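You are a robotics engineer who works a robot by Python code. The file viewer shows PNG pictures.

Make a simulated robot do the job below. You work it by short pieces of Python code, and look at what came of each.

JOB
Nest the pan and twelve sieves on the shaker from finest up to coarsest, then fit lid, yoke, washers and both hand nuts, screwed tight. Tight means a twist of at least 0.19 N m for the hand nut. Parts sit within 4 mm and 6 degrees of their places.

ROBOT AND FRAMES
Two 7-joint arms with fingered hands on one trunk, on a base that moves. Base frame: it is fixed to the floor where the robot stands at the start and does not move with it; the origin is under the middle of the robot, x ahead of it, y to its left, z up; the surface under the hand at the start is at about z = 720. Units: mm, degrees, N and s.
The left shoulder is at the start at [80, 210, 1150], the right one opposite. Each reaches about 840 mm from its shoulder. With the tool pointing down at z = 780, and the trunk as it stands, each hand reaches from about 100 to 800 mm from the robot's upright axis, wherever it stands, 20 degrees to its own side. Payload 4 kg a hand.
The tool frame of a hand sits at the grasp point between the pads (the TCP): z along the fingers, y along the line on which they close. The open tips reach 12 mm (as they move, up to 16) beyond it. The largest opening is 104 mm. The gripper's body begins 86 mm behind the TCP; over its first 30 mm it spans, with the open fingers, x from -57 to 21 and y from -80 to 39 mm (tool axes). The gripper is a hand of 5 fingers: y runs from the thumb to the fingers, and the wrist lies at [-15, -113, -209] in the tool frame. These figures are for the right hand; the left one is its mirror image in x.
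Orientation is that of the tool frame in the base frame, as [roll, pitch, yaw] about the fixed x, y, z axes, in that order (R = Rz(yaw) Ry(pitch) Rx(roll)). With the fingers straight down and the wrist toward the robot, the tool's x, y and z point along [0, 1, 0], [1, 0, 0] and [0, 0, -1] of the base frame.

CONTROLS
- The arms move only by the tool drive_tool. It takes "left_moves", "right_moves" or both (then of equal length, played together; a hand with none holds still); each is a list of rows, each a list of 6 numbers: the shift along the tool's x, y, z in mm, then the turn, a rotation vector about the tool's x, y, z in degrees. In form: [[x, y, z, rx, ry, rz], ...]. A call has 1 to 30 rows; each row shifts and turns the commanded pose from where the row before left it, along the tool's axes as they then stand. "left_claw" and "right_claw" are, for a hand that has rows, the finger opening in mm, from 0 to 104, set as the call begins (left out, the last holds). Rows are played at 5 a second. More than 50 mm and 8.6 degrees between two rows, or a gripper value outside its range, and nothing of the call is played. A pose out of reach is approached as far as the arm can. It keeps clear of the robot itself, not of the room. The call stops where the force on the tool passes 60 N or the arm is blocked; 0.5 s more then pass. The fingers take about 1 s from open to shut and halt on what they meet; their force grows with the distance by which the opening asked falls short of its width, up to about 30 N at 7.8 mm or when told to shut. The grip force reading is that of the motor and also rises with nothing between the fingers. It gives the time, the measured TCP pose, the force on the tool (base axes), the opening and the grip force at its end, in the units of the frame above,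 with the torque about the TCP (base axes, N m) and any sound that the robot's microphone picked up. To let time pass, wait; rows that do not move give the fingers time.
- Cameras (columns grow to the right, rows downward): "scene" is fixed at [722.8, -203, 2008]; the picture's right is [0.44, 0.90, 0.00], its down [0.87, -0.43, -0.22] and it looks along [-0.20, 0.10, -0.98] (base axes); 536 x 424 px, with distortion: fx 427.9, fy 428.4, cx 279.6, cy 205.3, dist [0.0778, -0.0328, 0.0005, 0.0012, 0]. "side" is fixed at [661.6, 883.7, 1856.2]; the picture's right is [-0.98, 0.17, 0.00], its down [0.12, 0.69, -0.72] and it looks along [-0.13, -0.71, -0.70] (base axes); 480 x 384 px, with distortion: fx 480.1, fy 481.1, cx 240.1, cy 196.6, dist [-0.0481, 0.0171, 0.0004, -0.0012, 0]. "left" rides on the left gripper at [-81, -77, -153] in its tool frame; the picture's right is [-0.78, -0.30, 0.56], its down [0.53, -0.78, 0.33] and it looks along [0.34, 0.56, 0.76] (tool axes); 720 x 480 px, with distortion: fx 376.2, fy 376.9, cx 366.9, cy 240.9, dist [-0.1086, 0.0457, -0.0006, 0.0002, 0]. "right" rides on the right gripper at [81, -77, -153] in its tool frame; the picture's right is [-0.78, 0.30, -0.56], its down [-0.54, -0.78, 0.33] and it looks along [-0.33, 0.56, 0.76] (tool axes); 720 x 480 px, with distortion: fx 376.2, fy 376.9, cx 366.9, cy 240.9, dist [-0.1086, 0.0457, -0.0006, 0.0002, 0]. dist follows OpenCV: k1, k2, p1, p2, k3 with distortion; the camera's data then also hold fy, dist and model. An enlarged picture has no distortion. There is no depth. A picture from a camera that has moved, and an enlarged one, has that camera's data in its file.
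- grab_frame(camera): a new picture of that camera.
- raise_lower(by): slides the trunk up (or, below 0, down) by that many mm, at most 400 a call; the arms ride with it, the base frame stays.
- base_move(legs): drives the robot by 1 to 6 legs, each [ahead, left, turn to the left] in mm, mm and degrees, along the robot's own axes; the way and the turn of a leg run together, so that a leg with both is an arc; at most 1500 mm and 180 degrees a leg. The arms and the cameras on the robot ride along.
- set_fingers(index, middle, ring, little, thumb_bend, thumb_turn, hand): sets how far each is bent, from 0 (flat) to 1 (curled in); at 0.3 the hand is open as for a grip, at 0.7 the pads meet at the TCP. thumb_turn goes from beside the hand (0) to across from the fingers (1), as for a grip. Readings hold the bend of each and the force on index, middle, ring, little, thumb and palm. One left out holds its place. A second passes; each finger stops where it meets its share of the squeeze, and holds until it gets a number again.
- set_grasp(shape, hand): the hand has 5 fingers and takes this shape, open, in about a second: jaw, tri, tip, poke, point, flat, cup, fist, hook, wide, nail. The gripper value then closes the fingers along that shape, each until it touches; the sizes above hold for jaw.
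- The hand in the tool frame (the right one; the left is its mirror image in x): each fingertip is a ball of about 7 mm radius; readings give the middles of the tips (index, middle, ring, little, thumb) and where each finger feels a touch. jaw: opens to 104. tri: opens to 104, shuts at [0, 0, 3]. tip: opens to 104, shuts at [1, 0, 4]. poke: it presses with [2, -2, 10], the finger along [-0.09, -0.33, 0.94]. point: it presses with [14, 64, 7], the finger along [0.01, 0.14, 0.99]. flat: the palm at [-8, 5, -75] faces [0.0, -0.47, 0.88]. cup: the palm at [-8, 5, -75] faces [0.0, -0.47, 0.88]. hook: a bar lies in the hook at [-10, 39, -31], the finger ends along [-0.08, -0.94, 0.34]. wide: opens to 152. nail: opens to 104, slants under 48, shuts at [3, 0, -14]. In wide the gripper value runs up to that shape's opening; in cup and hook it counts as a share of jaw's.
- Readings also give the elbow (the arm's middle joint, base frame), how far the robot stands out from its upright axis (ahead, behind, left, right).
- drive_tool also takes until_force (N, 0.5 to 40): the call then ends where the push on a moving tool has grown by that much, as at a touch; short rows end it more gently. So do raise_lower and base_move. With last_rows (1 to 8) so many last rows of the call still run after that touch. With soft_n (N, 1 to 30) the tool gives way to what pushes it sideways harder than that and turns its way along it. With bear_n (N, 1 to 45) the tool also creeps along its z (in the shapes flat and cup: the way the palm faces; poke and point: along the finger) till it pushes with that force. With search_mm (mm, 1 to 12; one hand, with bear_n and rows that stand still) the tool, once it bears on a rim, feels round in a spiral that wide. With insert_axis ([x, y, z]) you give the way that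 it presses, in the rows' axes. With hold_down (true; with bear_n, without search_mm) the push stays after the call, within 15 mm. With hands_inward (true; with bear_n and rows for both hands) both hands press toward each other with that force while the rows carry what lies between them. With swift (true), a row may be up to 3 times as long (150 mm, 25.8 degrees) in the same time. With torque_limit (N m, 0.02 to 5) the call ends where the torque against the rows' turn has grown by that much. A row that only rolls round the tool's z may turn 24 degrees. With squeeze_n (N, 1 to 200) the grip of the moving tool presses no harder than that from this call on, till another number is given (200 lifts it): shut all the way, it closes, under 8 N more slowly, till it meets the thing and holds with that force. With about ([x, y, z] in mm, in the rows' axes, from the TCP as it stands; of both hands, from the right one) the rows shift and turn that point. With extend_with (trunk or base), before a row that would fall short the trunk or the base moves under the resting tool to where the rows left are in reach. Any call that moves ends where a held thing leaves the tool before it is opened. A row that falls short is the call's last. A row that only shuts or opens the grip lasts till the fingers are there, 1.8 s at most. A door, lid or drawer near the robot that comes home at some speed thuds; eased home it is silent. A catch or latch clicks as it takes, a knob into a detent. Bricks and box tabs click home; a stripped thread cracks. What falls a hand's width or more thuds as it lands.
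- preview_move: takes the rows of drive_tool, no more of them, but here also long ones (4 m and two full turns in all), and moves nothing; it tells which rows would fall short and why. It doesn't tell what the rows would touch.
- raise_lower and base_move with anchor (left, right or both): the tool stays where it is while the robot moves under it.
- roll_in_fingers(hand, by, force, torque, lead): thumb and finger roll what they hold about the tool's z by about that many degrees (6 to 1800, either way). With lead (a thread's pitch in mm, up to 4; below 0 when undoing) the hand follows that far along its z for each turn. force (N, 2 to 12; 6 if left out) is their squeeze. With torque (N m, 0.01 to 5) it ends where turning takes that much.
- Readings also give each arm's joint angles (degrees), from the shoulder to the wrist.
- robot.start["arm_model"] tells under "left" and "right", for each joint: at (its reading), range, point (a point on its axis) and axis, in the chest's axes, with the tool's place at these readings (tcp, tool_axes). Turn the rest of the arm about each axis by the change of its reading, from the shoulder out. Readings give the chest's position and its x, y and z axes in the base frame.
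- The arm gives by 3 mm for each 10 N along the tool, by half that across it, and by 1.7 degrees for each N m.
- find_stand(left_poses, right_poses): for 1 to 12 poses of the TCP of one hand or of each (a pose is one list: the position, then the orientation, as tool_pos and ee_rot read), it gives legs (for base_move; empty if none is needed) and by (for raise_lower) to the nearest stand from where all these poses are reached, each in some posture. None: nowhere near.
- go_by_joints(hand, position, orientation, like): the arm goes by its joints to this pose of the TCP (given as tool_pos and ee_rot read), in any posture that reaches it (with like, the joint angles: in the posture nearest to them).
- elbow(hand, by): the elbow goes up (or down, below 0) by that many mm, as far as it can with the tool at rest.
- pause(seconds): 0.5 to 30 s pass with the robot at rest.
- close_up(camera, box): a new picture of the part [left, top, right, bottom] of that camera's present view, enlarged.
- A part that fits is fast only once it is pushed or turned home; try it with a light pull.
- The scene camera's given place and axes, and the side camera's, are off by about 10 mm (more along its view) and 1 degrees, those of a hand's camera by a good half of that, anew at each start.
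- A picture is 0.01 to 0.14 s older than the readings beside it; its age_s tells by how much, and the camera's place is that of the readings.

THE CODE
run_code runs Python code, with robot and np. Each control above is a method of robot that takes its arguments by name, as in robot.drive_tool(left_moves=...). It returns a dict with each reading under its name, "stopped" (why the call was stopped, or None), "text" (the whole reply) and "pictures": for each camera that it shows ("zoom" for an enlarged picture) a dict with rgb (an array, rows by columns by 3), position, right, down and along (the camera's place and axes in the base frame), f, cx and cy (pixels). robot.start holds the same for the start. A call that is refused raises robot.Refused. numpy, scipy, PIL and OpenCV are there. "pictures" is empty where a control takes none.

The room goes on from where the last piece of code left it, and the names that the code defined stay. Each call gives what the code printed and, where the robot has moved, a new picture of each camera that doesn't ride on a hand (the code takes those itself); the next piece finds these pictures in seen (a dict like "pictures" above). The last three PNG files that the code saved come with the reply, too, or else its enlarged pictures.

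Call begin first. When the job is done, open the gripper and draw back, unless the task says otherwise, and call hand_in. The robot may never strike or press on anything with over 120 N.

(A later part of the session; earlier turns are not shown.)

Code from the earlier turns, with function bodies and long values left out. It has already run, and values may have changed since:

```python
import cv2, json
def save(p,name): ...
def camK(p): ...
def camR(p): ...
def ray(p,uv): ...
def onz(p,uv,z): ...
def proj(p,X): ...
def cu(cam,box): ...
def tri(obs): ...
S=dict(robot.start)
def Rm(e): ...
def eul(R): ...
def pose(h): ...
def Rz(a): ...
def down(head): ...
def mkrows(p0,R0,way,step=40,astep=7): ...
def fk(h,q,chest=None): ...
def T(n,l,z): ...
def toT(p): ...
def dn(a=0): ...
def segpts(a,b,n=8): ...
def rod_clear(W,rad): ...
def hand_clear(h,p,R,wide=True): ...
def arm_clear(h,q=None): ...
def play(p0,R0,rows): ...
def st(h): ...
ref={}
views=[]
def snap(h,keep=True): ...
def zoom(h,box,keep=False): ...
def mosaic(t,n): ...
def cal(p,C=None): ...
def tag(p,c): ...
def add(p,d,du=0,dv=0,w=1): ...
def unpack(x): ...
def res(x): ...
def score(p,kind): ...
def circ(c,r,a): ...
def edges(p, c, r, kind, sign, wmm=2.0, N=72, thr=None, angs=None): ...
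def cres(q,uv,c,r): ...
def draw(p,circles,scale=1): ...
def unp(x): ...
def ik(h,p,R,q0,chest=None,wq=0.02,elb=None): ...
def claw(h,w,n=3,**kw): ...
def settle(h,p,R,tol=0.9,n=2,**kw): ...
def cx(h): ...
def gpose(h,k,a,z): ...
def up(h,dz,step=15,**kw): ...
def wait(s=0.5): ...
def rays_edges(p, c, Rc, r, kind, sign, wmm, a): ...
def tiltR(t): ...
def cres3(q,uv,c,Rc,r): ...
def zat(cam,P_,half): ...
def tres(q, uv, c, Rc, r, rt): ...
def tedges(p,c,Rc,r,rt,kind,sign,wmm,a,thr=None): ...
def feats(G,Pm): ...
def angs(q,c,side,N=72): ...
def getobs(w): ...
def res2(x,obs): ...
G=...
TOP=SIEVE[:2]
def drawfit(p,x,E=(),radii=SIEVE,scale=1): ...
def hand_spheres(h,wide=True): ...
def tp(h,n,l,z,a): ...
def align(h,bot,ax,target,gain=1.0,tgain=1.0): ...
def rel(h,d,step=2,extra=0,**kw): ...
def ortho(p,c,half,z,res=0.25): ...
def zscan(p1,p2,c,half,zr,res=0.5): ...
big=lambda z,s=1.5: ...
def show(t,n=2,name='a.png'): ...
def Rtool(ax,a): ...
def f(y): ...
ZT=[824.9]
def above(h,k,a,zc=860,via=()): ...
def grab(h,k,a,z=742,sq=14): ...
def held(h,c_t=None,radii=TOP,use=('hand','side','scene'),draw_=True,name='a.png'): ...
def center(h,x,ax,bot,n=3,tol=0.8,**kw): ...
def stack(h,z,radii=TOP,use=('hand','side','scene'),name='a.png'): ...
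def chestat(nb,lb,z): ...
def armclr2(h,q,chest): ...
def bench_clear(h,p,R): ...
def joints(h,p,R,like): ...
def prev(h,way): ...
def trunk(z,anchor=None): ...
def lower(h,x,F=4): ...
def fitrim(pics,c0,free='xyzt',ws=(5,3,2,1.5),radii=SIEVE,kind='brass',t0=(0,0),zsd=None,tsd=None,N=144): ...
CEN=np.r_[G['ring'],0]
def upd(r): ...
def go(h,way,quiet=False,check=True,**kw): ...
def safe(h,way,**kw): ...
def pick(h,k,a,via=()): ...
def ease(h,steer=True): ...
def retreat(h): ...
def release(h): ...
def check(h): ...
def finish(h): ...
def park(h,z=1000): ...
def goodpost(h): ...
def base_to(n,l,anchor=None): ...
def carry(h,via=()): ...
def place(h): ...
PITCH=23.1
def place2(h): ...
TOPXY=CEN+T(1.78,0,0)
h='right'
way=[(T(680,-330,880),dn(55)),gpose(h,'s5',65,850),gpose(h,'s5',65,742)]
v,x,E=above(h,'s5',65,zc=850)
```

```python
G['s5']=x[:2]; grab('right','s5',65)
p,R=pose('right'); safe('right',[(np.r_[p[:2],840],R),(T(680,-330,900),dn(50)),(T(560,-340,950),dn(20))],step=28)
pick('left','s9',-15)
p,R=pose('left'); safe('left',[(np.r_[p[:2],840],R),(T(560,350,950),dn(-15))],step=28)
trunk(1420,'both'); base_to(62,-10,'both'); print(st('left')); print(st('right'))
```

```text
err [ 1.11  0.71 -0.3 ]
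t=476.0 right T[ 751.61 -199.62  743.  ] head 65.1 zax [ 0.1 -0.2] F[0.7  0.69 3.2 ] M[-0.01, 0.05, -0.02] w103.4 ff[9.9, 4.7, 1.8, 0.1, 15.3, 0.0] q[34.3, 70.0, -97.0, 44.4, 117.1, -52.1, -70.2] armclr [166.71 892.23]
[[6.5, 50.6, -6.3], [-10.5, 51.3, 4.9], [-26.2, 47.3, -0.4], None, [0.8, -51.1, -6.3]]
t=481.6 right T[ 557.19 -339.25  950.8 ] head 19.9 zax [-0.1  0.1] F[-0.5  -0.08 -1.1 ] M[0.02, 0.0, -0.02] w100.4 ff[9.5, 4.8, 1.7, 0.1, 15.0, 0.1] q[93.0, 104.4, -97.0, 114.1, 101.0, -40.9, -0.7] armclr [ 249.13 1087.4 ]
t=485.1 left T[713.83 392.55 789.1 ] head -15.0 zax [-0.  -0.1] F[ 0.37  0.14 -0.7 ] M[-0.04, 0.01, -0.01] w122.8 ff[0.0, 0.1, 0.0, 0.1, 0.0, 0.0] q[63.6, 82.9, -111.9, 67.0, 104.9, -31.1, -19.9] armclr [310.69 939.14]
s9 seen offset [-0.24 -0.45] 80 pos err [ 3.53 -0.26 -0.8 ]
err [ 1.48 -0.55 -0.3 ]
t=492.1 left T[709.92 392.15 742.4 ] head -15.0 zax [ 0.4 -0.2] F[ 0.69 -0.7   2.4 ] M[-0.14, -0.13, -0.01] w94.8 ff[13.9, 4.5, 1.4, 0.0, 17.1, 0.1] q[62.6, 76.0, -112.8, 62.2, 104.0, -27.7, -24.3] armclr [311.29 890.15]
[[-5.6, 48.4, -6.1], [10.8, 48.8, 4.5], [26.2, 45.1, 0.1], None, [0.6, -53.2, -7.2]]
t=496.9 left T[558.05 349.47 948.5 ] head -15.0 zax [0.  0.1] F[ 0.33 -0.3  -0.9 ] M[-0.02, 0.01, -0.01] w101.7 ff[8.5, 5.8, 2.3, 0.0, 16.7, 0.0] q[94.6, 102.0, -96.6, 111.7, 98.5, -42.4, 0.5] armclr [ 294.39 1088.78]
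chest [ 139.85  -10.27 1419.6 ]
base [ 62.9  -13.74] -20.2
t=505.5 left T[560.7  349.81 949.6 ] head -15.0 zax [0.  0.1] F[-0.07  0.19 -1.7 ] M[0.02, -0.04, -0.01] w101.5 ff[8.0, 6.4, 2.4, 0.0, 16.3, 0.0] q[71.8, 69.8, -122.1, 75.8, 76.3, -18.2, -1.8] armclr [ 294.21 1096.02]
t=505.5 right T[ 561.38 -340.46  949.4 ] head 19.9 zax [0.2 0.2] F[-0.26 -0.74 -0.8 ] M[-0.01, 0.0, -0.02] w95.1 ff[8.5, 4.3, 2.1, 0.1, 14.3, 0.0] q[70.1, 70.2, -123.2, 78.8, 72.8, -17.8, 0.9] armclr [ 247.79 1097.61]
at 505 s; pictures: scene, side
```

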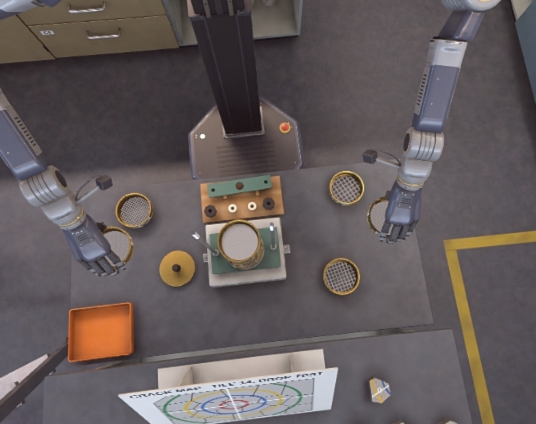

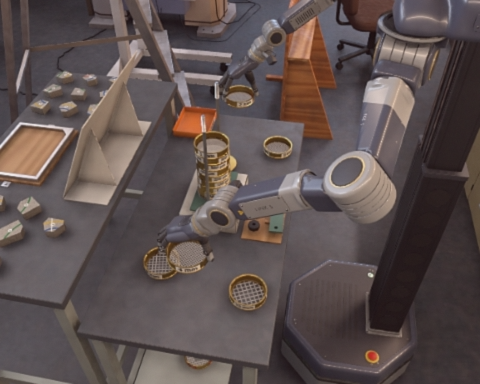

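```python
def center(h,x,ax,bot,n=4,tol=0.8,**kw):
    tgt=0.5*(CEN+TOPXY)
    for i in range(n):
        align(h,bot,ax,tgt+[0,0,ZT[-1]+8],gain=1 if i==0 else 0.8,tgain=0.7 if np.degrees(np.hypot(*ax[:2]))>1.2 else 0)
        wait(0.8); x,ax,bot,pics=held(h,**kw)
        if np.linalg.norm((bot-tgt)[:2])<tol and np.degrees(np.hypot(*ax[:2]))<2: break
    return x,ax,bot
def check(h):
    global TOPXY
    xs=stack(h,ZT[-1]+PITCH)
    if abs(xs[2]-ZT[-1]-PITCH)<1.8 and np.hypot(*xs[3:])<1.6:
        ZT.append(xs[2]); TOPXY=xs[:3]*[1,1,0]; print('stack',len(ZT),np.diff(ZT)); return True
    print('CHECK STACK'); return False
h='right'
carry(h,via=[tp(h,460,-200,ZT[-1]+45,5)])
if place2(h): ease(h); finish(h)
```

```text
t=512.5 right T[ 583.73  -15.03 1032.3 ] head -0.4 zax [-0.  -0.1] F[-0.43  0.59 -0.6 ] M[0.03, 0.01, 0.03] w100.9 ff[8.3, 4.5, 1.8, 0.0, 14.1, 0.0] q[13.0, 37.4, -66.7, 85.2, 3.9, -78.9, 56.3] armclr [ 103.36 1112.48]
held: tool [-4.86  0.16 -5.17] axis T [0.8  0.12] inl 137 top z 1037.5 bottom off [-1.09  3.66]
held: tool [-4.19 -1.2  -4.9 ] axis T [0.99 0.49] inl 143 top z 1022.5 bottom off [ 0.12 -0.4 ]
held: tool [-4.   -1.29 -4.83] axis T [1.01 0.59] inl 144 top z 1022.4 bottom off [ 0.03 -0.25]
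held: tool [-4.72 -1.18 -3.98] axis T [0.97 0.91] inl 132 top z 1023.5 bottom off [ 0.15 -0.6 ]
held: tool [-3.72 -0.34 -4.46] axis T [-0.23 -0.77] inl 146 top z 1023.3 bottom off [1.63 1.51]
went 13.8 expected 13.2 [-0.73, -0.78, 0.62] [0.03, 0.02, 0.01]
held: tool [-3.98 -0.22 -5.03] axis T [ 0.34 -0.18] inl 159 top z 1010.1 bottom off [0.78 0.81]
rise 23.0 OK
held: tool [-3.97 -0.21 -5.04] axis T [ 0.29 -0.19] inl 161 top z 1010.1 bottom off [0.81 0.82]
t=524.4 right T[ 586.06  -20.99 1004.8 ] head -0.5 zax [0.5 0.6] F[ 0.36 -0.4   0.5 ] M[0.02, 0.08, -0.02] w103.1 ff[8.3, 4.8, 1.2, 0.1, 13.9, 0.1] q[15.1, 34.8, -68.9, 82.6, 1.7, -73.3, 57.2] armclr [  87.39 1105.54]
held: tool [-2.77 -0.67 -5.08] axis T [ 0.46 -0.06] inl 156 top z 1009.8 bottom off [ 0.54 -0.18]
[1.2, 1.6, 0.6, 0.0, 3.7, 0.1]
held: tool [-2.75 -1.39 -4.33] axis T [ 1.17 -0.17] inl 165 top z 1009.2 bottom off [-1.13  0.12]
stack top z 1010.0 rise 23.0 off [0.83 1.08] axis [ 0.14 -0.06] inl 233
stack 9 [23.7  23.   23.55 22.95 23.06 23.03 22.85 22.98]
at 534 s; pictures: scene, side, a.png
```

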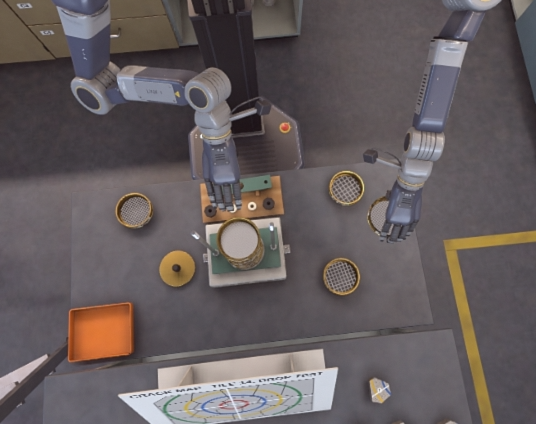

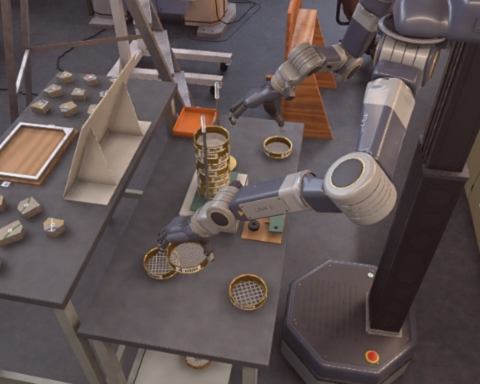

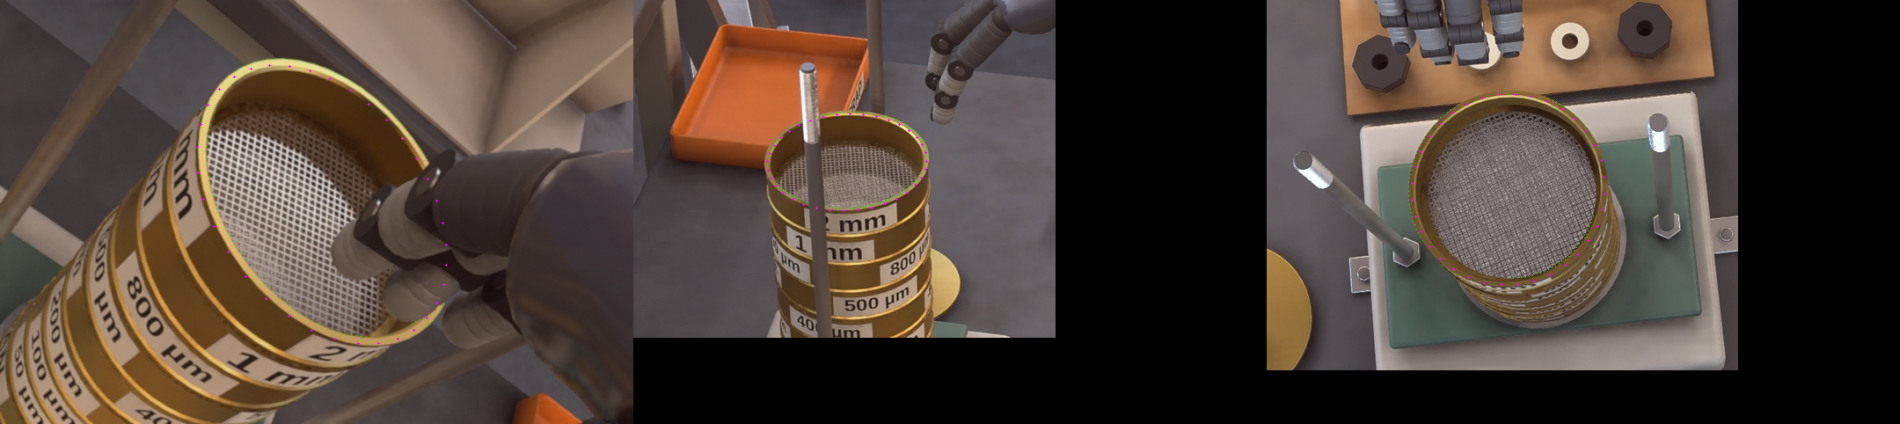

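```python
park('right')
h='left'
carry(h,via=[tp(h,460,170,ZT[-1]+45,-5)])
if place2(h): ease(h); finish(h)
```

```text
t=538.0 right T[ 439.11 -341.23 1056.3 ] head 10.1 zax [-0.1 -0.4] F[ 0.52  0.62 -0.1 ] M[-0.03, -0.03, -0.03] w122.8 ff[0.0, 0.0, 0.0, 0.0, 0.0, 0.0] q[99.8, 77.4, -120.5, 116.2, 47.7, -34.9, 25.0] armclr [ 325.83 1204.74]
t=545.7 left T[ 583.8   -27.49 1057.  ] head 0.7 zax [0.2 0.2] F[-0.05  0.41 -1.2 ] M[0.01, -0.02, -0.01] w96.6 ff[8.8, 6.2, 1.9, 0.0, 16.1, 0.0] q[9.2, 43.4, -68.7, 84.9, 7.9, -82.3, 61.1] armclr [ 117.39 1134.82]
held: tool [ 6.58 -1.31 -4.32] axis T [ 0.81 -0.02] inl 138 top z 1061.3 bottom off [-2.56  2.67]
held: tool [ 8.32 -1.11 -5.25] axis T [ 0.51 -0.16] inl 149 top z 1045.8 bottom off [1.1  1.24]
held: tool [ 7.37 -1.41 -4.68] axis T [0.52 0.31] inl 144 top z 1045.7 bottom off [0.24 0.16]
went 14.4 expected 12.6 [0.37, 0.22, 0.61] [0.02, 0.08, -0.04]
held: tool [ 7.65 -0.92 -6.53] axis T [ 0.59 -0.21] inl 151 top z 1033.1 bottom off [0.44 1.15]
rise 23.1 OK
held: tool [ 7.64 -0.91 -6.53] axis T [ 0.58 -0.2 ] inl 149 top z 1033.1 bottom off [0.45 1.13]
t=554.0 left T[ 585.14  -30.51 1028.2 ] head 0.7 zax [0.1 0.2] F[-0.06 -0.13  1.3 ] M[0.03, 0.1, 0.03] w97.2 ff[8.2, 6.5, 2.1, 0.0, 16.6, 0.0] q[8.5, 41.1, -69.1, 80.7, 5.8, -77.8, 61.7] armclr [ 101.13 1127.67]
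held: tool [ 7.14  0.09 -4.73] axis T [ 0.82 -0.18] inl 143 top z 1033.0 bottom off [0.17 0.3 ]
[1.6, 2.6, 0.8, 0.0, 5.5, 0.0]
held: tool [ 7.07 -0.6  -5.06] axis T [ 0.77 -0.18] inl 154 top z 1033.0 bottom off [-0.71  0.24]
stack top z 1032.7 rise 22.6 off [-0.73 -0.  ] axis [ 0.19 -0.54] inl 226
stack 10 [23.7  23.   23.55 22.95 23.06 23.03 22.85 22.98 22.64]
at 563 s; pictures: scene, side, a.png
```

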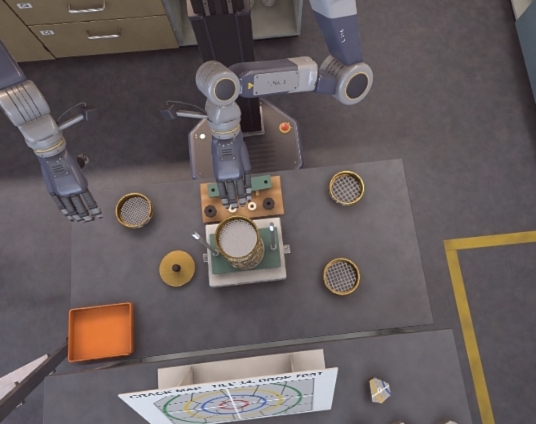

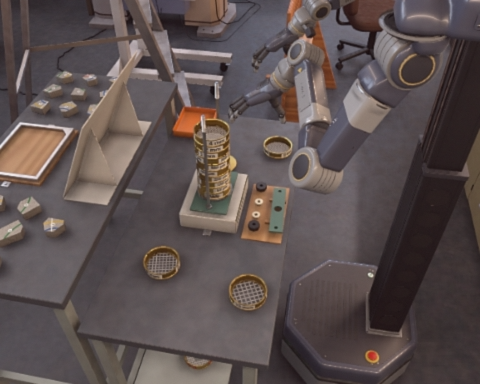

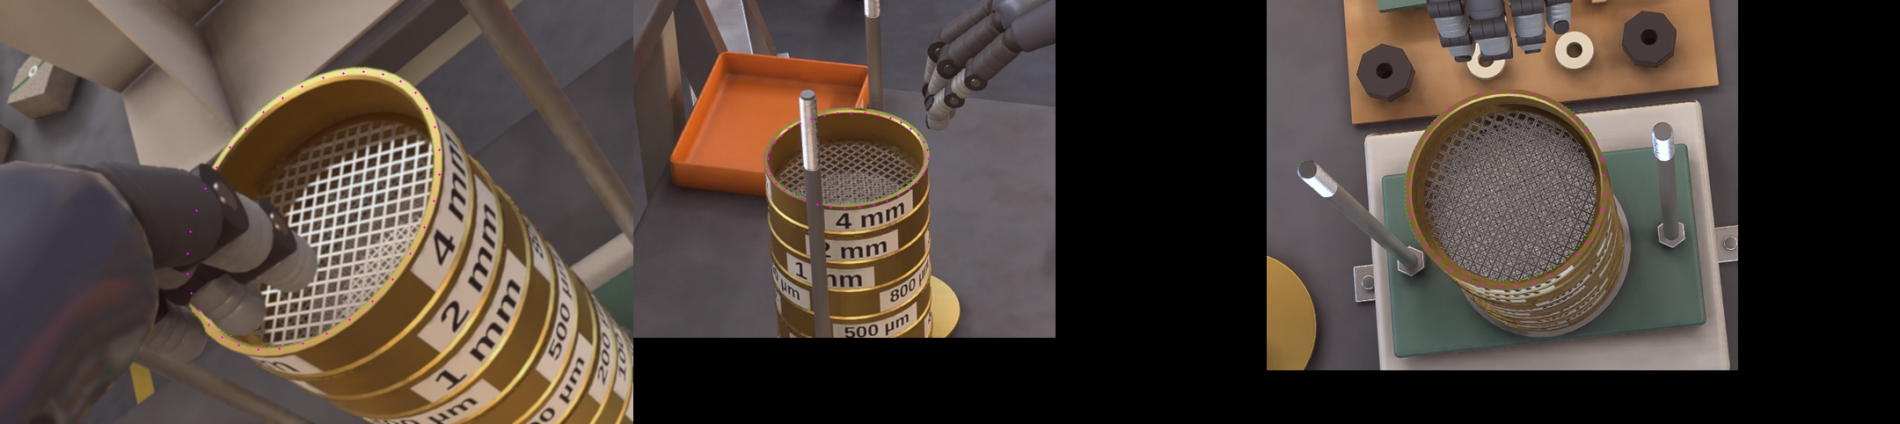

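```python
PITCH=23.0
park('left')
h='right'
print(prev(h,[gpose(h,'s2',5,860),gpose(h,'s2',5,742)]))
pick(h,'s2',5)
carry(h,via=[tp(h,440,-230,ZT[-1]+45,0)])
if place2(h): ease(h); finish(h)
```

```text
t=567.1 left T[ 441.98  320.69 1079.7 ] head -10.2 zax [-0.5  0.3] F[ 0.04 -0.09 -0.9 ] M[0.0, 0.01, -0.01] w122.4 ff[0.0, 0.1, 0.1, 0.0, 0.1, 0.0] q[99.9, 77.4, -115.4, 116.7, 54.5, -38.7, 19.4] armclr [ 351.46 1229.36]
every row is in reach
t=570.4 right T[ 416.9  -343.23  790.3 ] head 4.8 zax [-0.1  0.3] F[-0.2  -0.61 -1.1 ] M[0.01, -0.03, 0.03] w122.8 ff[0.0, 0.0, 0.0, 0.0, 0.0, 0.0] q[102.7, 40.7, -135.4, 69.1, 19.8, -8.8, 24.4] armclr [317.49 938.06]
s2 seen offset [-0.8   1.18] 88 pos err [-0.76 -0.66  0.3 ]
err [ 0.75  1.1  -0.8 ]
t=577.9 right T[ 416.95 -340.23  743.6 ] head 5.3 zax [-0.2 -0.2] F[1.17 0.01 2.2 ] M[0.01, 0.12, 0.0] w97.2 ff[6.1, 4.9, 2.6, 0.0, 14.0, 0.1] q[96.8, 34.2, -132.3, 55.0, 19.0, -1.6, 23.5] armclr [314.8  890.12]
[[6.4, 48.7, -7.1], [-11.5, 50.5, 4.4], [-25.5, 47.8, 0.7], None, [-0.4, -50.6, -6.3]]
t=588.3 right T[ 584.43  -19.46 1078.  ] head 0.1 zax [ 0.2 -0.2] F[ 0.15  0.16 -1.1 ] M[-0.05, 0.01, 0.02] w97.1 ff[6.1, 4.4, 3.1, 0.1, 11.9, 0.1] q[16.9, 49.0, -75.8, 89.9, 14.9, -83.3, 62.6] armclr [ 126.66 1156.74]
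held: tool [-7.7   0.12 -5.99] axis T [ 0.11 -1.16] inl 124 top z 1084.0 bottom off [-0.07 -2.98]
held: tool [-5.78 -1.22 -5.43] axis T [ 0.48 -2.23] inl 135 top z 1066.6 bottom off [0.32 0.61]
held: tool [-6.29 -0.13 -6.21] axis T [ 1.   -0.72] inl 137 top z 1069.4 bottom off [-1.12 -0.14]
went 13.4 expected 13.7 [0.6, 0.06, 0.11] [0.03, 0.02, 0.01]
held: tool [-7.99 -0.93 -5.74] axis T [1.23 0.04] inl 131 top z 1055.6 bottom off [-0.81 -1.78]
rise 22.9 OK
held: tool [-8.   -0.97 -5.76] axis T [1.25 0.1 ] inl 130 top z 1055.6 bottom off [-0.86 -1.82]
t=596.8 right T[ 585.23  -16.17 1049.3 ] head 0.2 zax [ 0.1 -1.6] F[-0.04 -0.76  1.4 ] M[0.08, 0.13, 0.03] w96.9 ff[5.5, 4.4, 2.4, 0.0, 12.2, 0.0] q[15.7, 47.6, -78.0, 86.2, 12.7, -80.5, 64.0] armclr [ 113.48 1152.65]
held: tool [-7.89 -1.04 -6.27] axis T [0.92 0.17] inl 132 top z 1055.8 bottom off [-0.81 -0.38]
[0.5, 0.9, 1.2, 0.0, 2.3, 0.1]
held: tool [-8.08 -0.97 -7.4 ] axis T [1.37 0.18] inl 132 top z 1055.5 bottom off [-1.71 -0.36]
stack top z 1056.2 rise 23.5 off [-0.41  0.72] axis [ 0.11 -0.1 ] inl 204
stack 11 [23.7  23.   23.55 22.95 23.06 23.03 22.85 22.98 22.64 23.53]
at 607 s; pictures: scene, side, a.png
```

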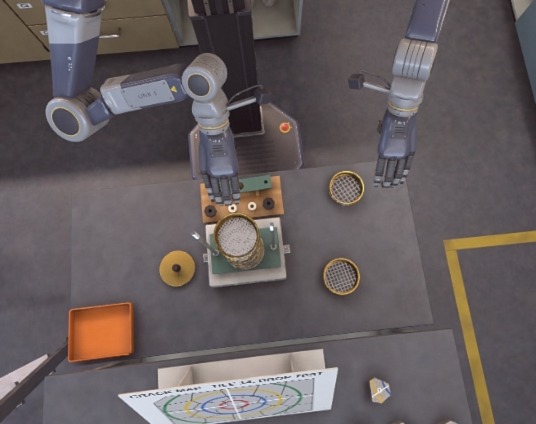

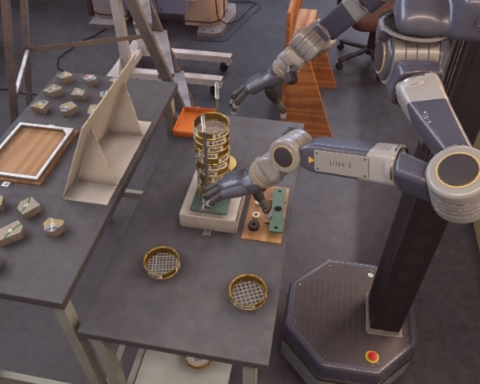

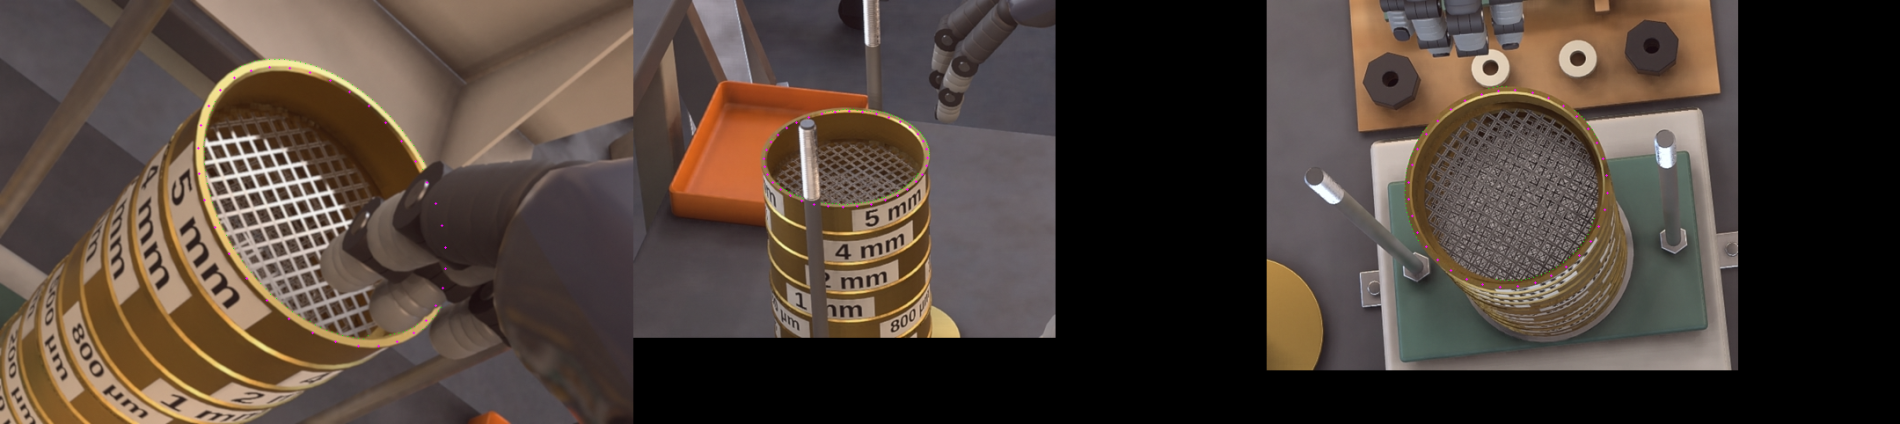

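```python
park('right'); trunk(1270)
h='left'
t=prev(h,[gpose(h,'s8',-15,860),gpose(h,'s8',-15,742)]); print(t); assert 'every' in t
pick(h,'s8',-15)
p,R=pose(h); safe(h,[(np.r_[p[:2],840],R),(T(540,280,950),dn(-15))],step=28)
trunk(1440,'left')
carry(h,via=[tp(h,460,170,ZT[-1]+45,-5)])
if place2(h): ease(h); finish(h)
```

```text
t=610.4 right T[ 439.52 -338.62 1099.4 ] head 9.6 zax [0.  0.3] F[-0.96  0.28  0.6 ] M[0.02, 0.02, 0.01] w122.4 ff[0.0, 0.0, 0.1, 0.0, 0.1, 0.0] q[102.9, 76.4, -110.8, 120.8, 56.2, -44.0, 18.7] armclr [ 341.6  1246.87]
chest [  64.18  -12.62 1272.5 ]
every row is in reach
t=616.9 left T[682.64 239.54 789.9 ] head -15.3 zax [0.1 0.2] F[ 0.02 -0.63 -0.2 ] M[0.0, -0.02, 0.0] w122.4 ff[0.0, 0.0, 0.0, 0.0, 0.1, 0.1] q[42.1, 60.0, -101.5, 53.3, 66.1, -27.0, 6.5] armclr [157.37 938.16]
s8 seen offset [-1.49 -0.5 ] 91 pos err [-1.04 -1.57 -0.1 ]
err [ 0.76  1.5  -1.7 ]
t=624.0 left T[681.88 241.28 741.9 ] head -14.8 zax [-0.   0.2] F[-0.35  0.08  1.3 ] M[0.07, 0.02, 0.0] w104.4 ff[8.0, 5.1, 1.0, 0.0, 14.7, 0.0] q[37.3, 54.5, -99.1, 42.5, 71.4, -22.0, -2.8] armclr [157.31 889.92]
[[-6.3, 51.9, -5.9], [10.2, 53.3, 4.1], [25.8, 47.6, 1.0], None, [1.5, -50.9, -7.0]]
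t=629.0 left T[540.36 281.14 952.  ] head -15.3 zax [-0.4  0.2] F[ 0.42 -0.27 -0.8 ] M[0.0, 0.01, -0.02] w104.4 ff[7.6, 5.3, 1.3, 0.1, 13.3, 0.0] q[77.6, 76.7, -103.9, 104.4, 61.1, -45.1, 20.2] armclr [ 240.07 1101.17]
chest [  65.74  -12.79 1437.6 ]
t=640.2 left T[ 581.88  -30.34 1101.1 ] head 0.3 zax [-0.1  0.1] F[-0.47 -0.18 -1.4 ] M[-0.02, 0.01, 0.01] w102.7 ff[8.0, 4.6, 1.8, 0.0, 13.1, 0.0] q[9.0, 46.5, -68.4, 87.1, 11.2, -85.8, 61.0] armclr [ 146.26 1166.25]
held: tool [ 7.24 -0.27 -7.18] axis T [ 0.21 -0.79] inl 138 top z 1108.3 bottom off [-3.09  0.87]
held: tool [ 7.31  0.41 -7.03] axis T [ 0.43 -0.62] inl 145 top z 1092.4 bottom off [0.95 1.3 ]
held: tool [ 5.65 -0.04 -6.97] axis T [ 0.34 -0.9 ] inl 139 top z 1091.5 bottom off [0.03 0.33]
went 11.9 expected 12.3 [0.78, -0.03, 1.01] [-0.05, -0.09, -0.01]
held: tool [ 6.54 -1.01 -7.  ] axis T [0.4  0.22] inl 152 top z 1079.6 bottom off [-0.34 -0.03]
rise 23.4 OK
held: tool [ 6.54 -1.01 -6.99] axis T [0.39 0.23] inl 157 top z 1079.6 bottom off [-0.33 -0.04]
[2.3, 1.2, 0.1, 0.0, 3.0, 0.1]
held: tool [ 8.31 -2.86 -7.05] axis T [0.22 0.24] inl 146 top z 1079.4 bottom off [-1.21  0.45]
stack top z 1079.1 rise 22.9 off [-2.26  0.47] axis [-0.06 -0.29] inl 215
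stack 12 [23.7  23.   23.55 22.95 23.06 23.03 22.85 22.98 22.64 23.53 22.86]
at 656 s; pictures: scene, side, a.png
```

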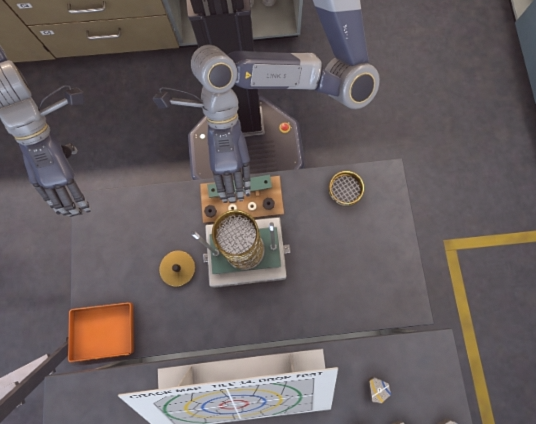

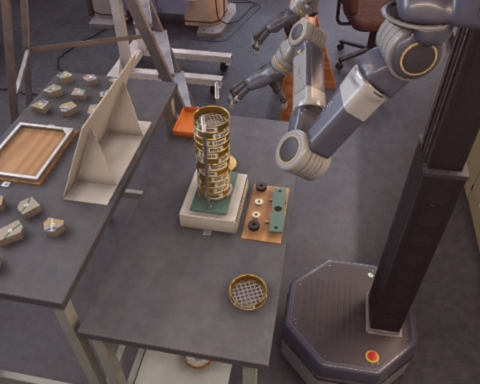

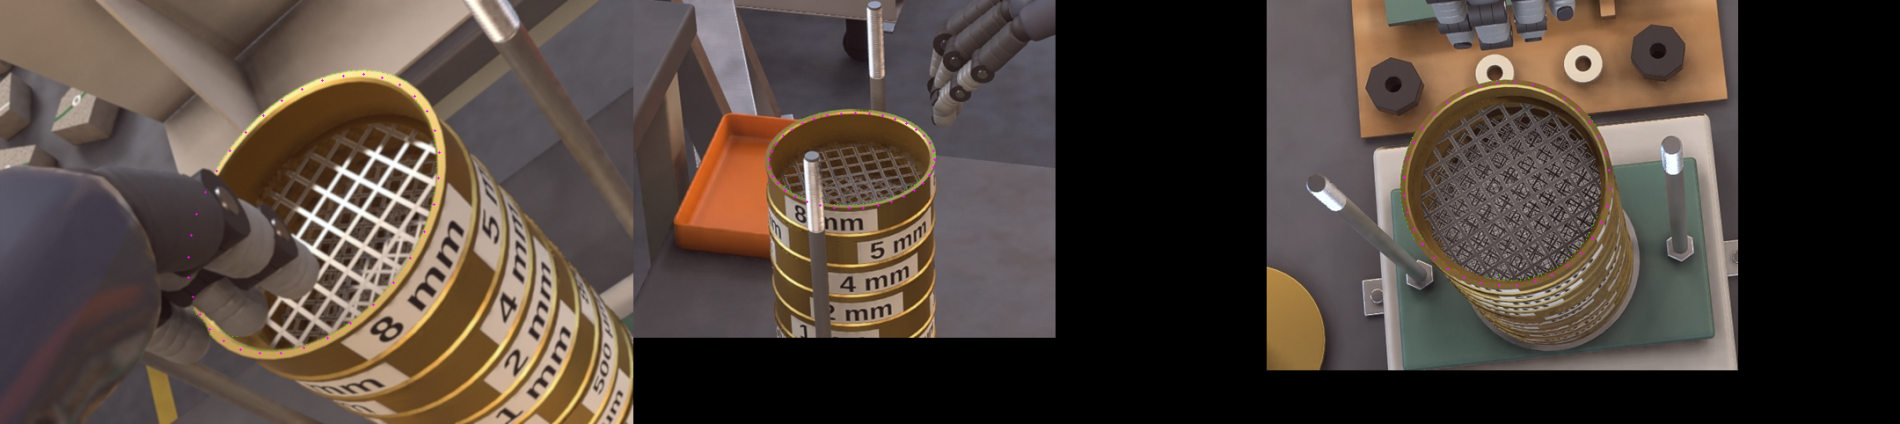

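```python
park('left')
RTOP={'L':T(584,58.3,1136.3),'R':T(582.7,-105,1136.3)}
pz={}
ims=[]
def crop(p,P_,half,scale):
    u=proj(cal(p),P_); u0=np.round(u-half).astype(int)
    I=p['rgb'][max(u0[1],0):u0[1]+2*half,max(u0[0],0):u0[0]+2*half]
    return cv2.resize(I,None,fx=scale,fy=scale,interpolation=cv2.INTER_CUBIC),np.maximum(u0,0)
def mark(p,circs,P_,half,scale,col=(255,0,255),N=24):
    I,u0=crop(p,P_,half,scale); I=I.copy(); q=cal(p)
    for c,r_ in circs:
        for u in proj(q,circ(c,r_,np.linspace(0,2*np.pi,N,endpoint=False))):
            u=(u-u0+.5)*scale-.5; cv2.circle(I,(int(round(u[0])),int(round(u[1]))),1,col,-1)
    return I
for k in 'LR':
    for cam in('scene','side'):
        pz[k,cam]=zat(cam,RTOP[k],22 if cam=='scene' else 20); ims.append(mark(pz[k,cam],[(RTOP[k],4)],RTOP[k],55,4))
show(ims,4)
```

```text
t=660.1 left T[ 438.22  318.75 1123.9 ] head -9.7 zax [-0.1 -0.3] F[-0.16  0.15  0.4 ] M[0.0, 0.0, -0.01] w122.7 ff[0.0, 0.0, 0.0, 0.0, 0.1, 0.0] q[105.6, 66.7, -104.7, 120.1, 57.1, -53.0, 9.5] armclr [ 370.13 1263.38]
at 660 s; pictures: scene, side, a.png
```

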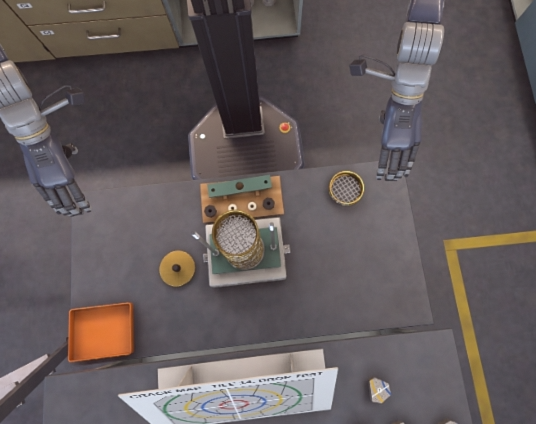

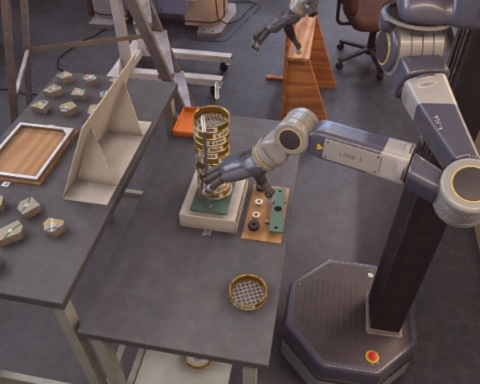

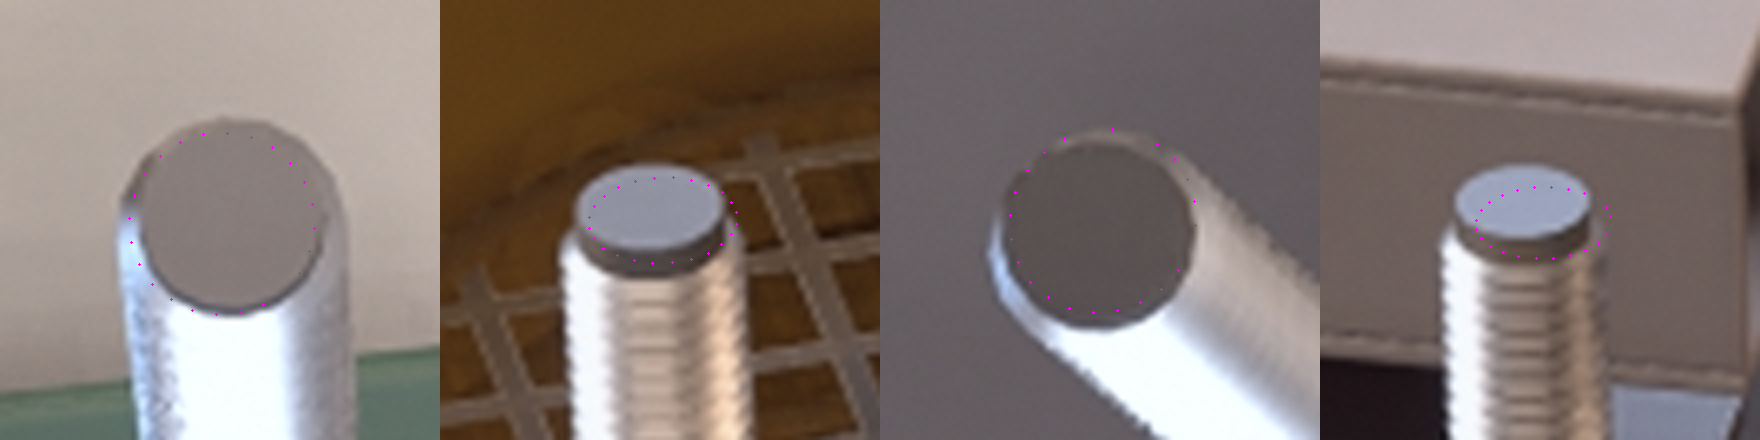

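```python
pk_={('L','scene'):(231,215),('L','side'):(211,207),('R','scene'):(218,234),('R','side'):(203,202)}
new={}
for k in 'LR':
    o=[]
    for cam in('scene','side'):
        _,u0=crop(pz[k,cam],RTOP[k],55,4); o.append((cal(pz[k,cam]),(np.array(pk_[k,cam])+.5)/4-.5+u0))
    new[k],e=tri(o); print(k,toT(new[k]),e)
RTOP=new; MID=(RTOP['L']+RTOP['R'])/2*[1,1,0]; print(toT(MID),np.linalg.norm(RTOP['L']-RTOP['R']))
CEN0=CEN.copy(); CEN=MID.copy()
trunk(1400)
h='left'
t=prev(h,[gpose(h,'s11',-5,860),gpose(h,'s11',-5,742)]); print(t); assert 'every' in t
pick(h,'s11',-5)
p,R=pose(h); safe(h,[(np.r_[p[:2],840],R),(T(450,280,980),dn(-10))],step=28)
trunk(1450,'left')
carry(h,via=[tp(h,460,170,ZT[-1]+45,-5)])
if place2(h): ease(h); finish(h)
```

```text
L [ 584.19   58.84 1137.57] [0.3, 0.3]
R [ 583.7  -104.9  1137.68] [0.2, 0.2]
[583.94 -23.03   0.  ] 163.74150822253196
chest [  64.71  -13.17 1400.7 ]
every row is in reach
t=665.8 left T[423.19 299.57 791.  ] head -5.6 zax [-0.1  0.2] F[-0.34  0.62 -0.4 ] M[-0.01, -0.01, 0.03] w122.7 ff[0.0, 0.0, 0.0, 0.1, 0.0, 0.0] q[100.7, 42.5, -136.7, 75.3, 8.8, -13.8, 37.6] armclr [315.45 938.93]
s11 seen offset [-0.92 -0.28] 99 pos err [2.8  3.35 1.  ]
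err [-0.39  0.07  0.2 ]
t=672.9 left T[419.6  296.31 742.8 ] head -5.0 zax [ 0.2 -0. ] F[-0.41 -0.05  2.2 ] M[-0.02, 0.07, -0.01] w102.9 ff[7.7, 4.5, 1.4, 0.0, 13.9, 0.0] q[99.7, 34.7, -134.2, 62.4, 5.4, -6.9, 35.9] armclr [315.46 889.83]
[[-6.5, 51.4, -6.4], [11.2, 51.1, 4.2], [25.6, 48.3, -0.2], None, [-0.9, -51.1, -6.4]]
t=677.6 left T[451.36 281.6  980.2 ] head -10.2 zax [-0.1 -0.3] F[ 0.06  0.13 -1.  ] M[-0.04, 0.01, 0.02] w101.4 ff[7.0, 4.4, 1.8, 0.0, 12.6, 0.1] q[90.5, 70.5, -128.5, 109.8, 28.1, -32.2, 43.0] armclr [ 291.35 1126.83]
chest [  65.64  -13.36 1450.2 ]
t=687.0 left T[ 584.04  -26.44 1123.5 ] head 0.1 zax [0.1 0. ] F[-0.28 -0.11 -0.9 ] M[-0.05, -0.04, -0.01] w93.5 ff[5.9, 4.2, 2.3, 0.0, 11.8, 0.0] q[12.1, 53.4, -75.8, 88.1, 18.2, -85.0, 66.0] armclr [ 162.39 1207.59]
held: tool [ 8.04  0.65 -6.21] axis T [0.07 1.23] inl 147 top z 1129.7 bottom off [0.7  4.03]
held: tool [ 6.61  0.12 -7.55] axis T [0.08 0.87] inl 134 top z 1115.0 bottom off [-1.2  -1.16]
held: tool [ 6.71  0.12 -7.6 ] axis T [0.12 0.91] inl 133 top z 1115.0 bottom off [-1.13 -1.04]
held: tool [ 7.12 -1.4  -8.21] axis T [-0.01  0.85] inl 138 top z 1115.0 bottom off [-0.68 -0.01]
went 11.4 expected 13.0 [0.04, -0.57, 1.05] [0.0, -0.08, -0.03]
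held: tool [ 7.33  0.29 -7.01] axis T [0.3  0.24] inl 135 top z 1102.4 bottom off [-1.08  0.23]
rise 23.4 OK
held: tool [ 7.35  0.45 -7.03] axis T [0.28 0.26] inl 135 top z 1102.4 bottom off [-0.9   0.24]
t=696.7 left T[ 582.78  -29.9  1095.2 ] head 0.1 zax [0.3 0.9] F[ 0.64 -1.15 -0.4 ] M[-0.02, -0.04, -0.03] w93.7 ff[5.3, 4.5, 2.8, 0.0, 11.1, 0.1] q[11.3, 51.6, -78.5, 85.2, 15.7, -82.2, 67.9] armclr [ 146.04 1201.18]
held: tool [ 7.52  0.24 -7.14] axis T [0.31 0.23] inl 139 top z 1102.5 bottom off [-1.13  0.42]
[0.5, 1.1, 0.5, 0.1, 3.0, 0.0]
held: tool [ 8.41 -1.1  -5.73] axis T [0.26 0.28] inl 131 top z 1102.4 bottom off [-1.78  1.  ]
stack top z 1102.1 rise 23.1 off [-2.17  0.89] axis [ 0.16 -0.23] inl 226
stack 13 [23.7  23.   23.55 22.95 23.06 23.03 22.85 22.98 22.64 23.53 22.86 23.06]
at 706 s; pictures: scene, side, a.png
```

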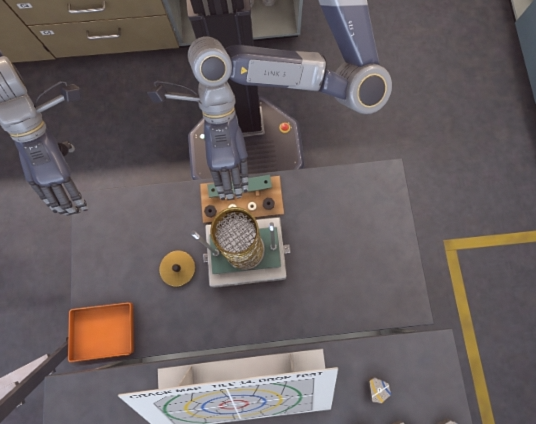

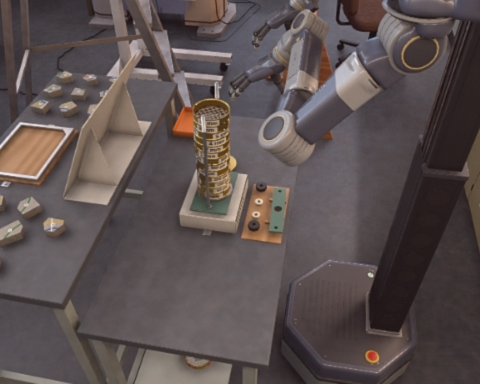

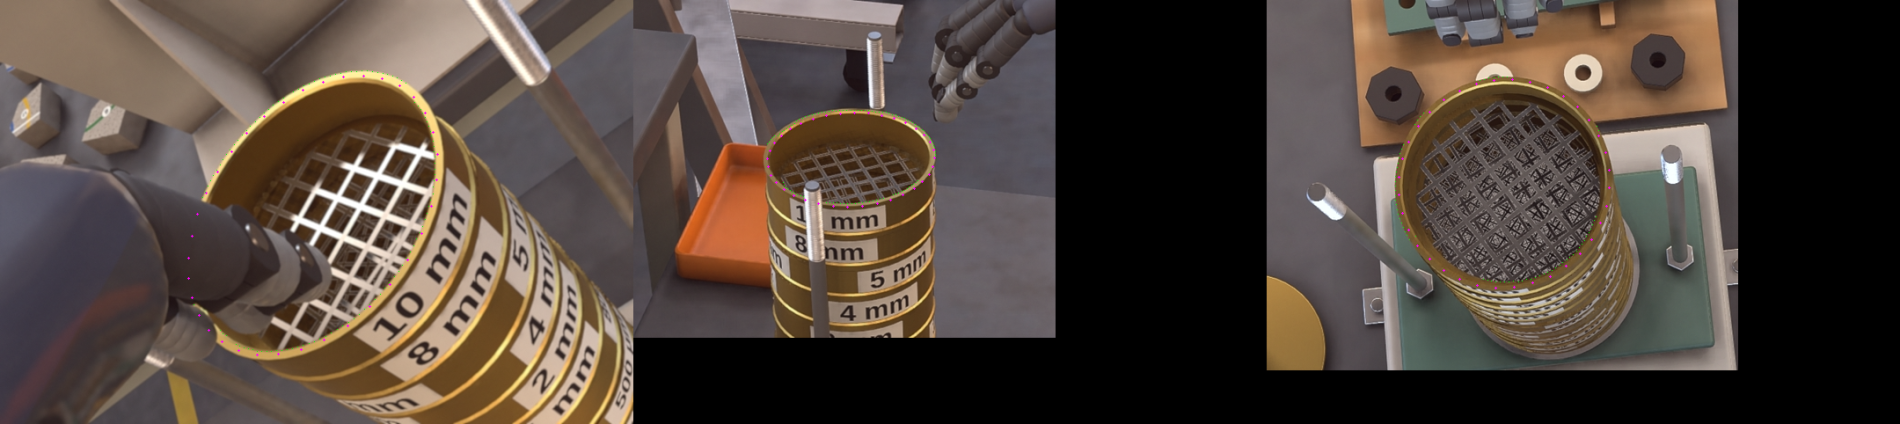

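```python
def topfit(use=('hand','side','scene'),draw_=False):
    c0=TOPXY+[0,0,ZT[-1]]; pics=[]
    if 'hand' in use: pics.append(snap(h,False))
    if 'side' in use: pics.append(zat('side',c0,46))
    if 'scene' in use: pics.append(zat('scene',c0,58))
    x,n,E=fitrim(pics,c0,radii=TOP,zsd=0.3,tsd=0.2,ws=(3,2,1.5))
    print('top off',toT(x[:3]-CEN),n,S[h+'_finger forces'],toT(pose(h)[0]))
    if draw_: show([drawfit(q,x,E,TOP) for q in pics],3)
    return toT(x[:3]-CEN)
pc=toT(TOPXY)
safe(h,[(T(pc[0],pc[1]+1.5,1147),dn(0))],step=20)
go(h,[(T(pc[0],pc[1]+1.5,1094),dn(0))],step=8,until_force=4)
o=topfit()
rel(h,T(5,0,0),step=1,extra=2); wait(); o=topfit()
for i in range(8):
    if o[0]>-0.5: break
    rel(h,T(1.0,0,0),step=0.5,extra=2); wait(); o=topfit()
```

```text
t=708.5 left T[ 580.7   -16.91 1147.8 ] head -0.0 zax [-0.1 -0.2] F[-0.62  0.52 -0.3 ] M[-0.01, -0.03, -0.02] w118.0 ff[0.0, 0.1, 0.1, 0.1, 0.1, 0.0] q[13.4, 55.1, -74.1, 91.3, 20.4, -88.3, 64.7] armclr [ 176.18 1211.97]
t=711.6 left T[ 583.56  -20.85 1091.6 ] head -0.0 zax [-0.1 -0.2] F[ 0.11 -0.28 -0.5 ] M[0.01, 0.05, 0.03] w118.0 ff[0.0, 0.1, 0.0, 0.1, 0.0, 0.0] q[13.7, 50.1, -78.3, 86.2, 15.5, -80.8, 66.6] armclr [ 140.29 1192.98]
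top off [  -1.33    1.14 1102.5 ] 171 [0.0, 0.1, 0.0, 0.1, 0.0, 0.0] [ 583.56  -20.85 1091.6 ]
top off [  -1.49    1.12 1102.53] 161 [0.1, 0.0, 0.0, 0.0, 0.1, 0.0] [ 587.1   -22.62 1092.6 ]
top off [  -1.52    1.13 1102.55] 157 [0.0, 0.0, 0.0, 0.0, 0.1, 0.0] [ 588.5   -21.78 1091.8 ]
top off [  -1.62    1.1  1102.54] 150 [0.0, 0.0, 0.0, 0.0, 0.0, 0.0] [ 589.53  -22.25 1091.2 ]
top off [  -1.61    1.11 1102.52] 143 [0.0, 0.0, 0.0, 0.1, 0.3, 0.1] [ 591.84  -23.31 1092.1 ]
top off [  -0.02    1.05 1102.5 ] 147 [0.0, 0.0, 0.1, 0.1, 0.1, 0.0] [ 593.4   -22.62 1091.9 ]
at 719 s; pictures: scene, side, 1084_zoom.png, 1088_zoom.png, 1089_zoom.png
```

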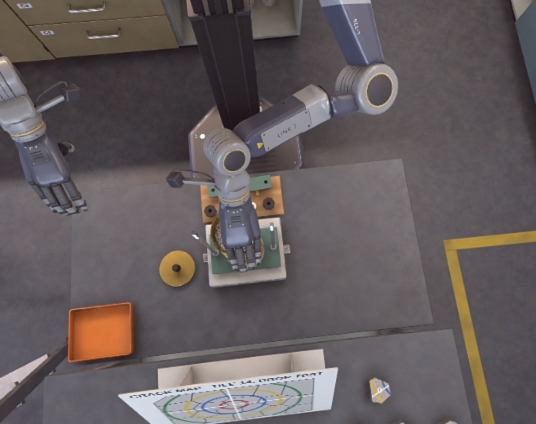

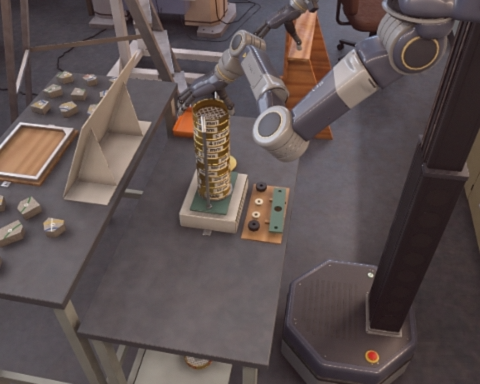

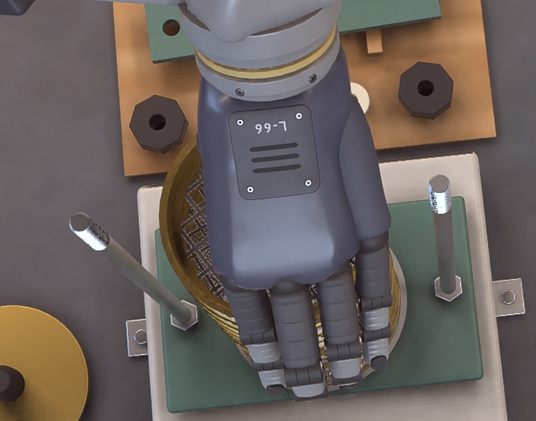

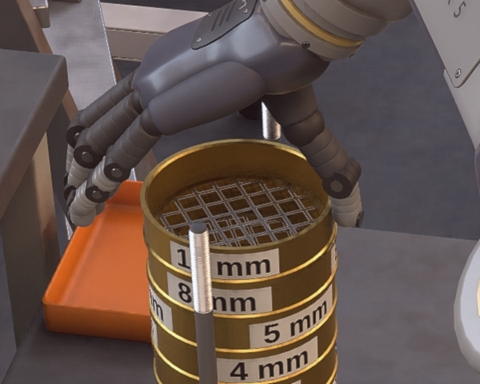

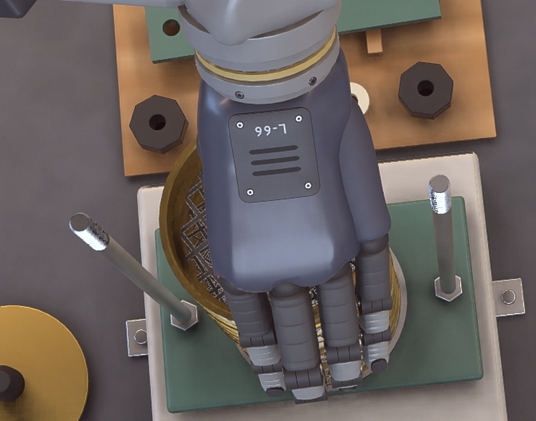

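```python
rel(h,T(-8,0,0),step=2,extra=1); wait(); p,R=pose(h)
go(h,[(p+[0,0,55],R),tp(h,450,-23.6,1150,0)],step=20); o=topfit(); TOPXY=CEN+T(o[0],o[1],0); park('left')
h='right'
for sh in('tri','tip','nail'):
    upd(robot.set_grasp(shape=sh,hand=h))
    for w in(45,20):
        claw(h,w,n=4,squeeze_n=10); print(sh,w,S['right_gripper_width'],S['right_fingertips'])
upd(robot.set_grasp(shape='tri',hand=h)); claw(h,50,n=4)
Lc=np.r_[G['lid'],730.7]
ims=[mark(v,[(Lc,52),(Lc,10),(Lc+[0,0,20],10)],Lc+[0,0,10],45,6) for v in(views[8],views[9])]+[mark(ref['lid'],[(Lc,10),(Lc+[0,0,20],10)],Lc+[0,0,10],45,6)]
show(ims,3)
```

```text
t=723.7 left T[ 451.54  -30.39 1151.1 ] head 0.1 zax [0.1 0.3] F[ 0.29 -0.21 -0.3 ] M[0.0, 0.01, 0.0] w117.6 ff[0.0, 0.0, 0.1, 0.1, 0.0, 0.1] q[12.0, 47.6, -83.2, 112.4, 12.2, -106.1, 78.0] armclr [ 233.44 1187.11]
top off [  -0.82    0.77 1101.99] 211 [0.0, 0.0, 0.1, 0.1, 0.0, 0.1] [ 451.54  -30.39 1151.1 ]
t=727.6 left T[ 437.56  319.68 1149.5 ] head -10.0 zax [-0.1  0. ] F[ 0.8  -0.13  0.  ] M[-0.02, -0.03, 0.0] w117.8 ff[0.0, 0.0, 0.1, 0.1, 0.0, 0.1] q[103.2, 76.3, -106.5, 121.0, 60.9, -47.2, 14.6] armclr [ 383.9  1297.71]
tri 45 43.5 [[8.2, 30.4, 3.8], [-8.6, 29.1, 4.5], [-24.4, -7.4, -55.1], [-35.1, -8.0, -61.6], [1.1, -29.9, 3.4]]
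tri 20 22.0 [[8.4, 17.4, 3.2], [-8.0, 16.6, 3.9], [-24.4, -7.4, -55.1], [-35.1, -8.0, -61.6], [-0.1, -18.2, 2.7]]
tip 45 46.0 [[0.3, 29.7, 4.0], [-9.5, -4.1, -47.0], [-24.4, -7.4, -55.1], [-35.1, -8.0, -61.6], [0.1, -30.7, 3.2]]
tip 20 21.2 [[0.1, 16.8, 4.0], [-9.5, -4.1, -47.0], [-24.4, -7.4, -55.1], [-35.1, -8.0, -61.6], [0.5, -17.8, 2.9]]
nail 45 43.9 [[1.4, 30.5, -14.4], [-9.5, -4.1, -47.0], [-24.4, -7.4, -55.1], [-36.7, -6.7, -61.0], [0.8, -29.5, -14.0]]
nail 20 21.1 [[3.2, 17.0, -14.1], [-9.5, -4.1, -47.0], [-25.3, -8.0, -56.1], [-37.0, -8.3, -61.3], [1.7, -18.2, -14.9]]
at 745 s; pictures: scene, side, a.png
```

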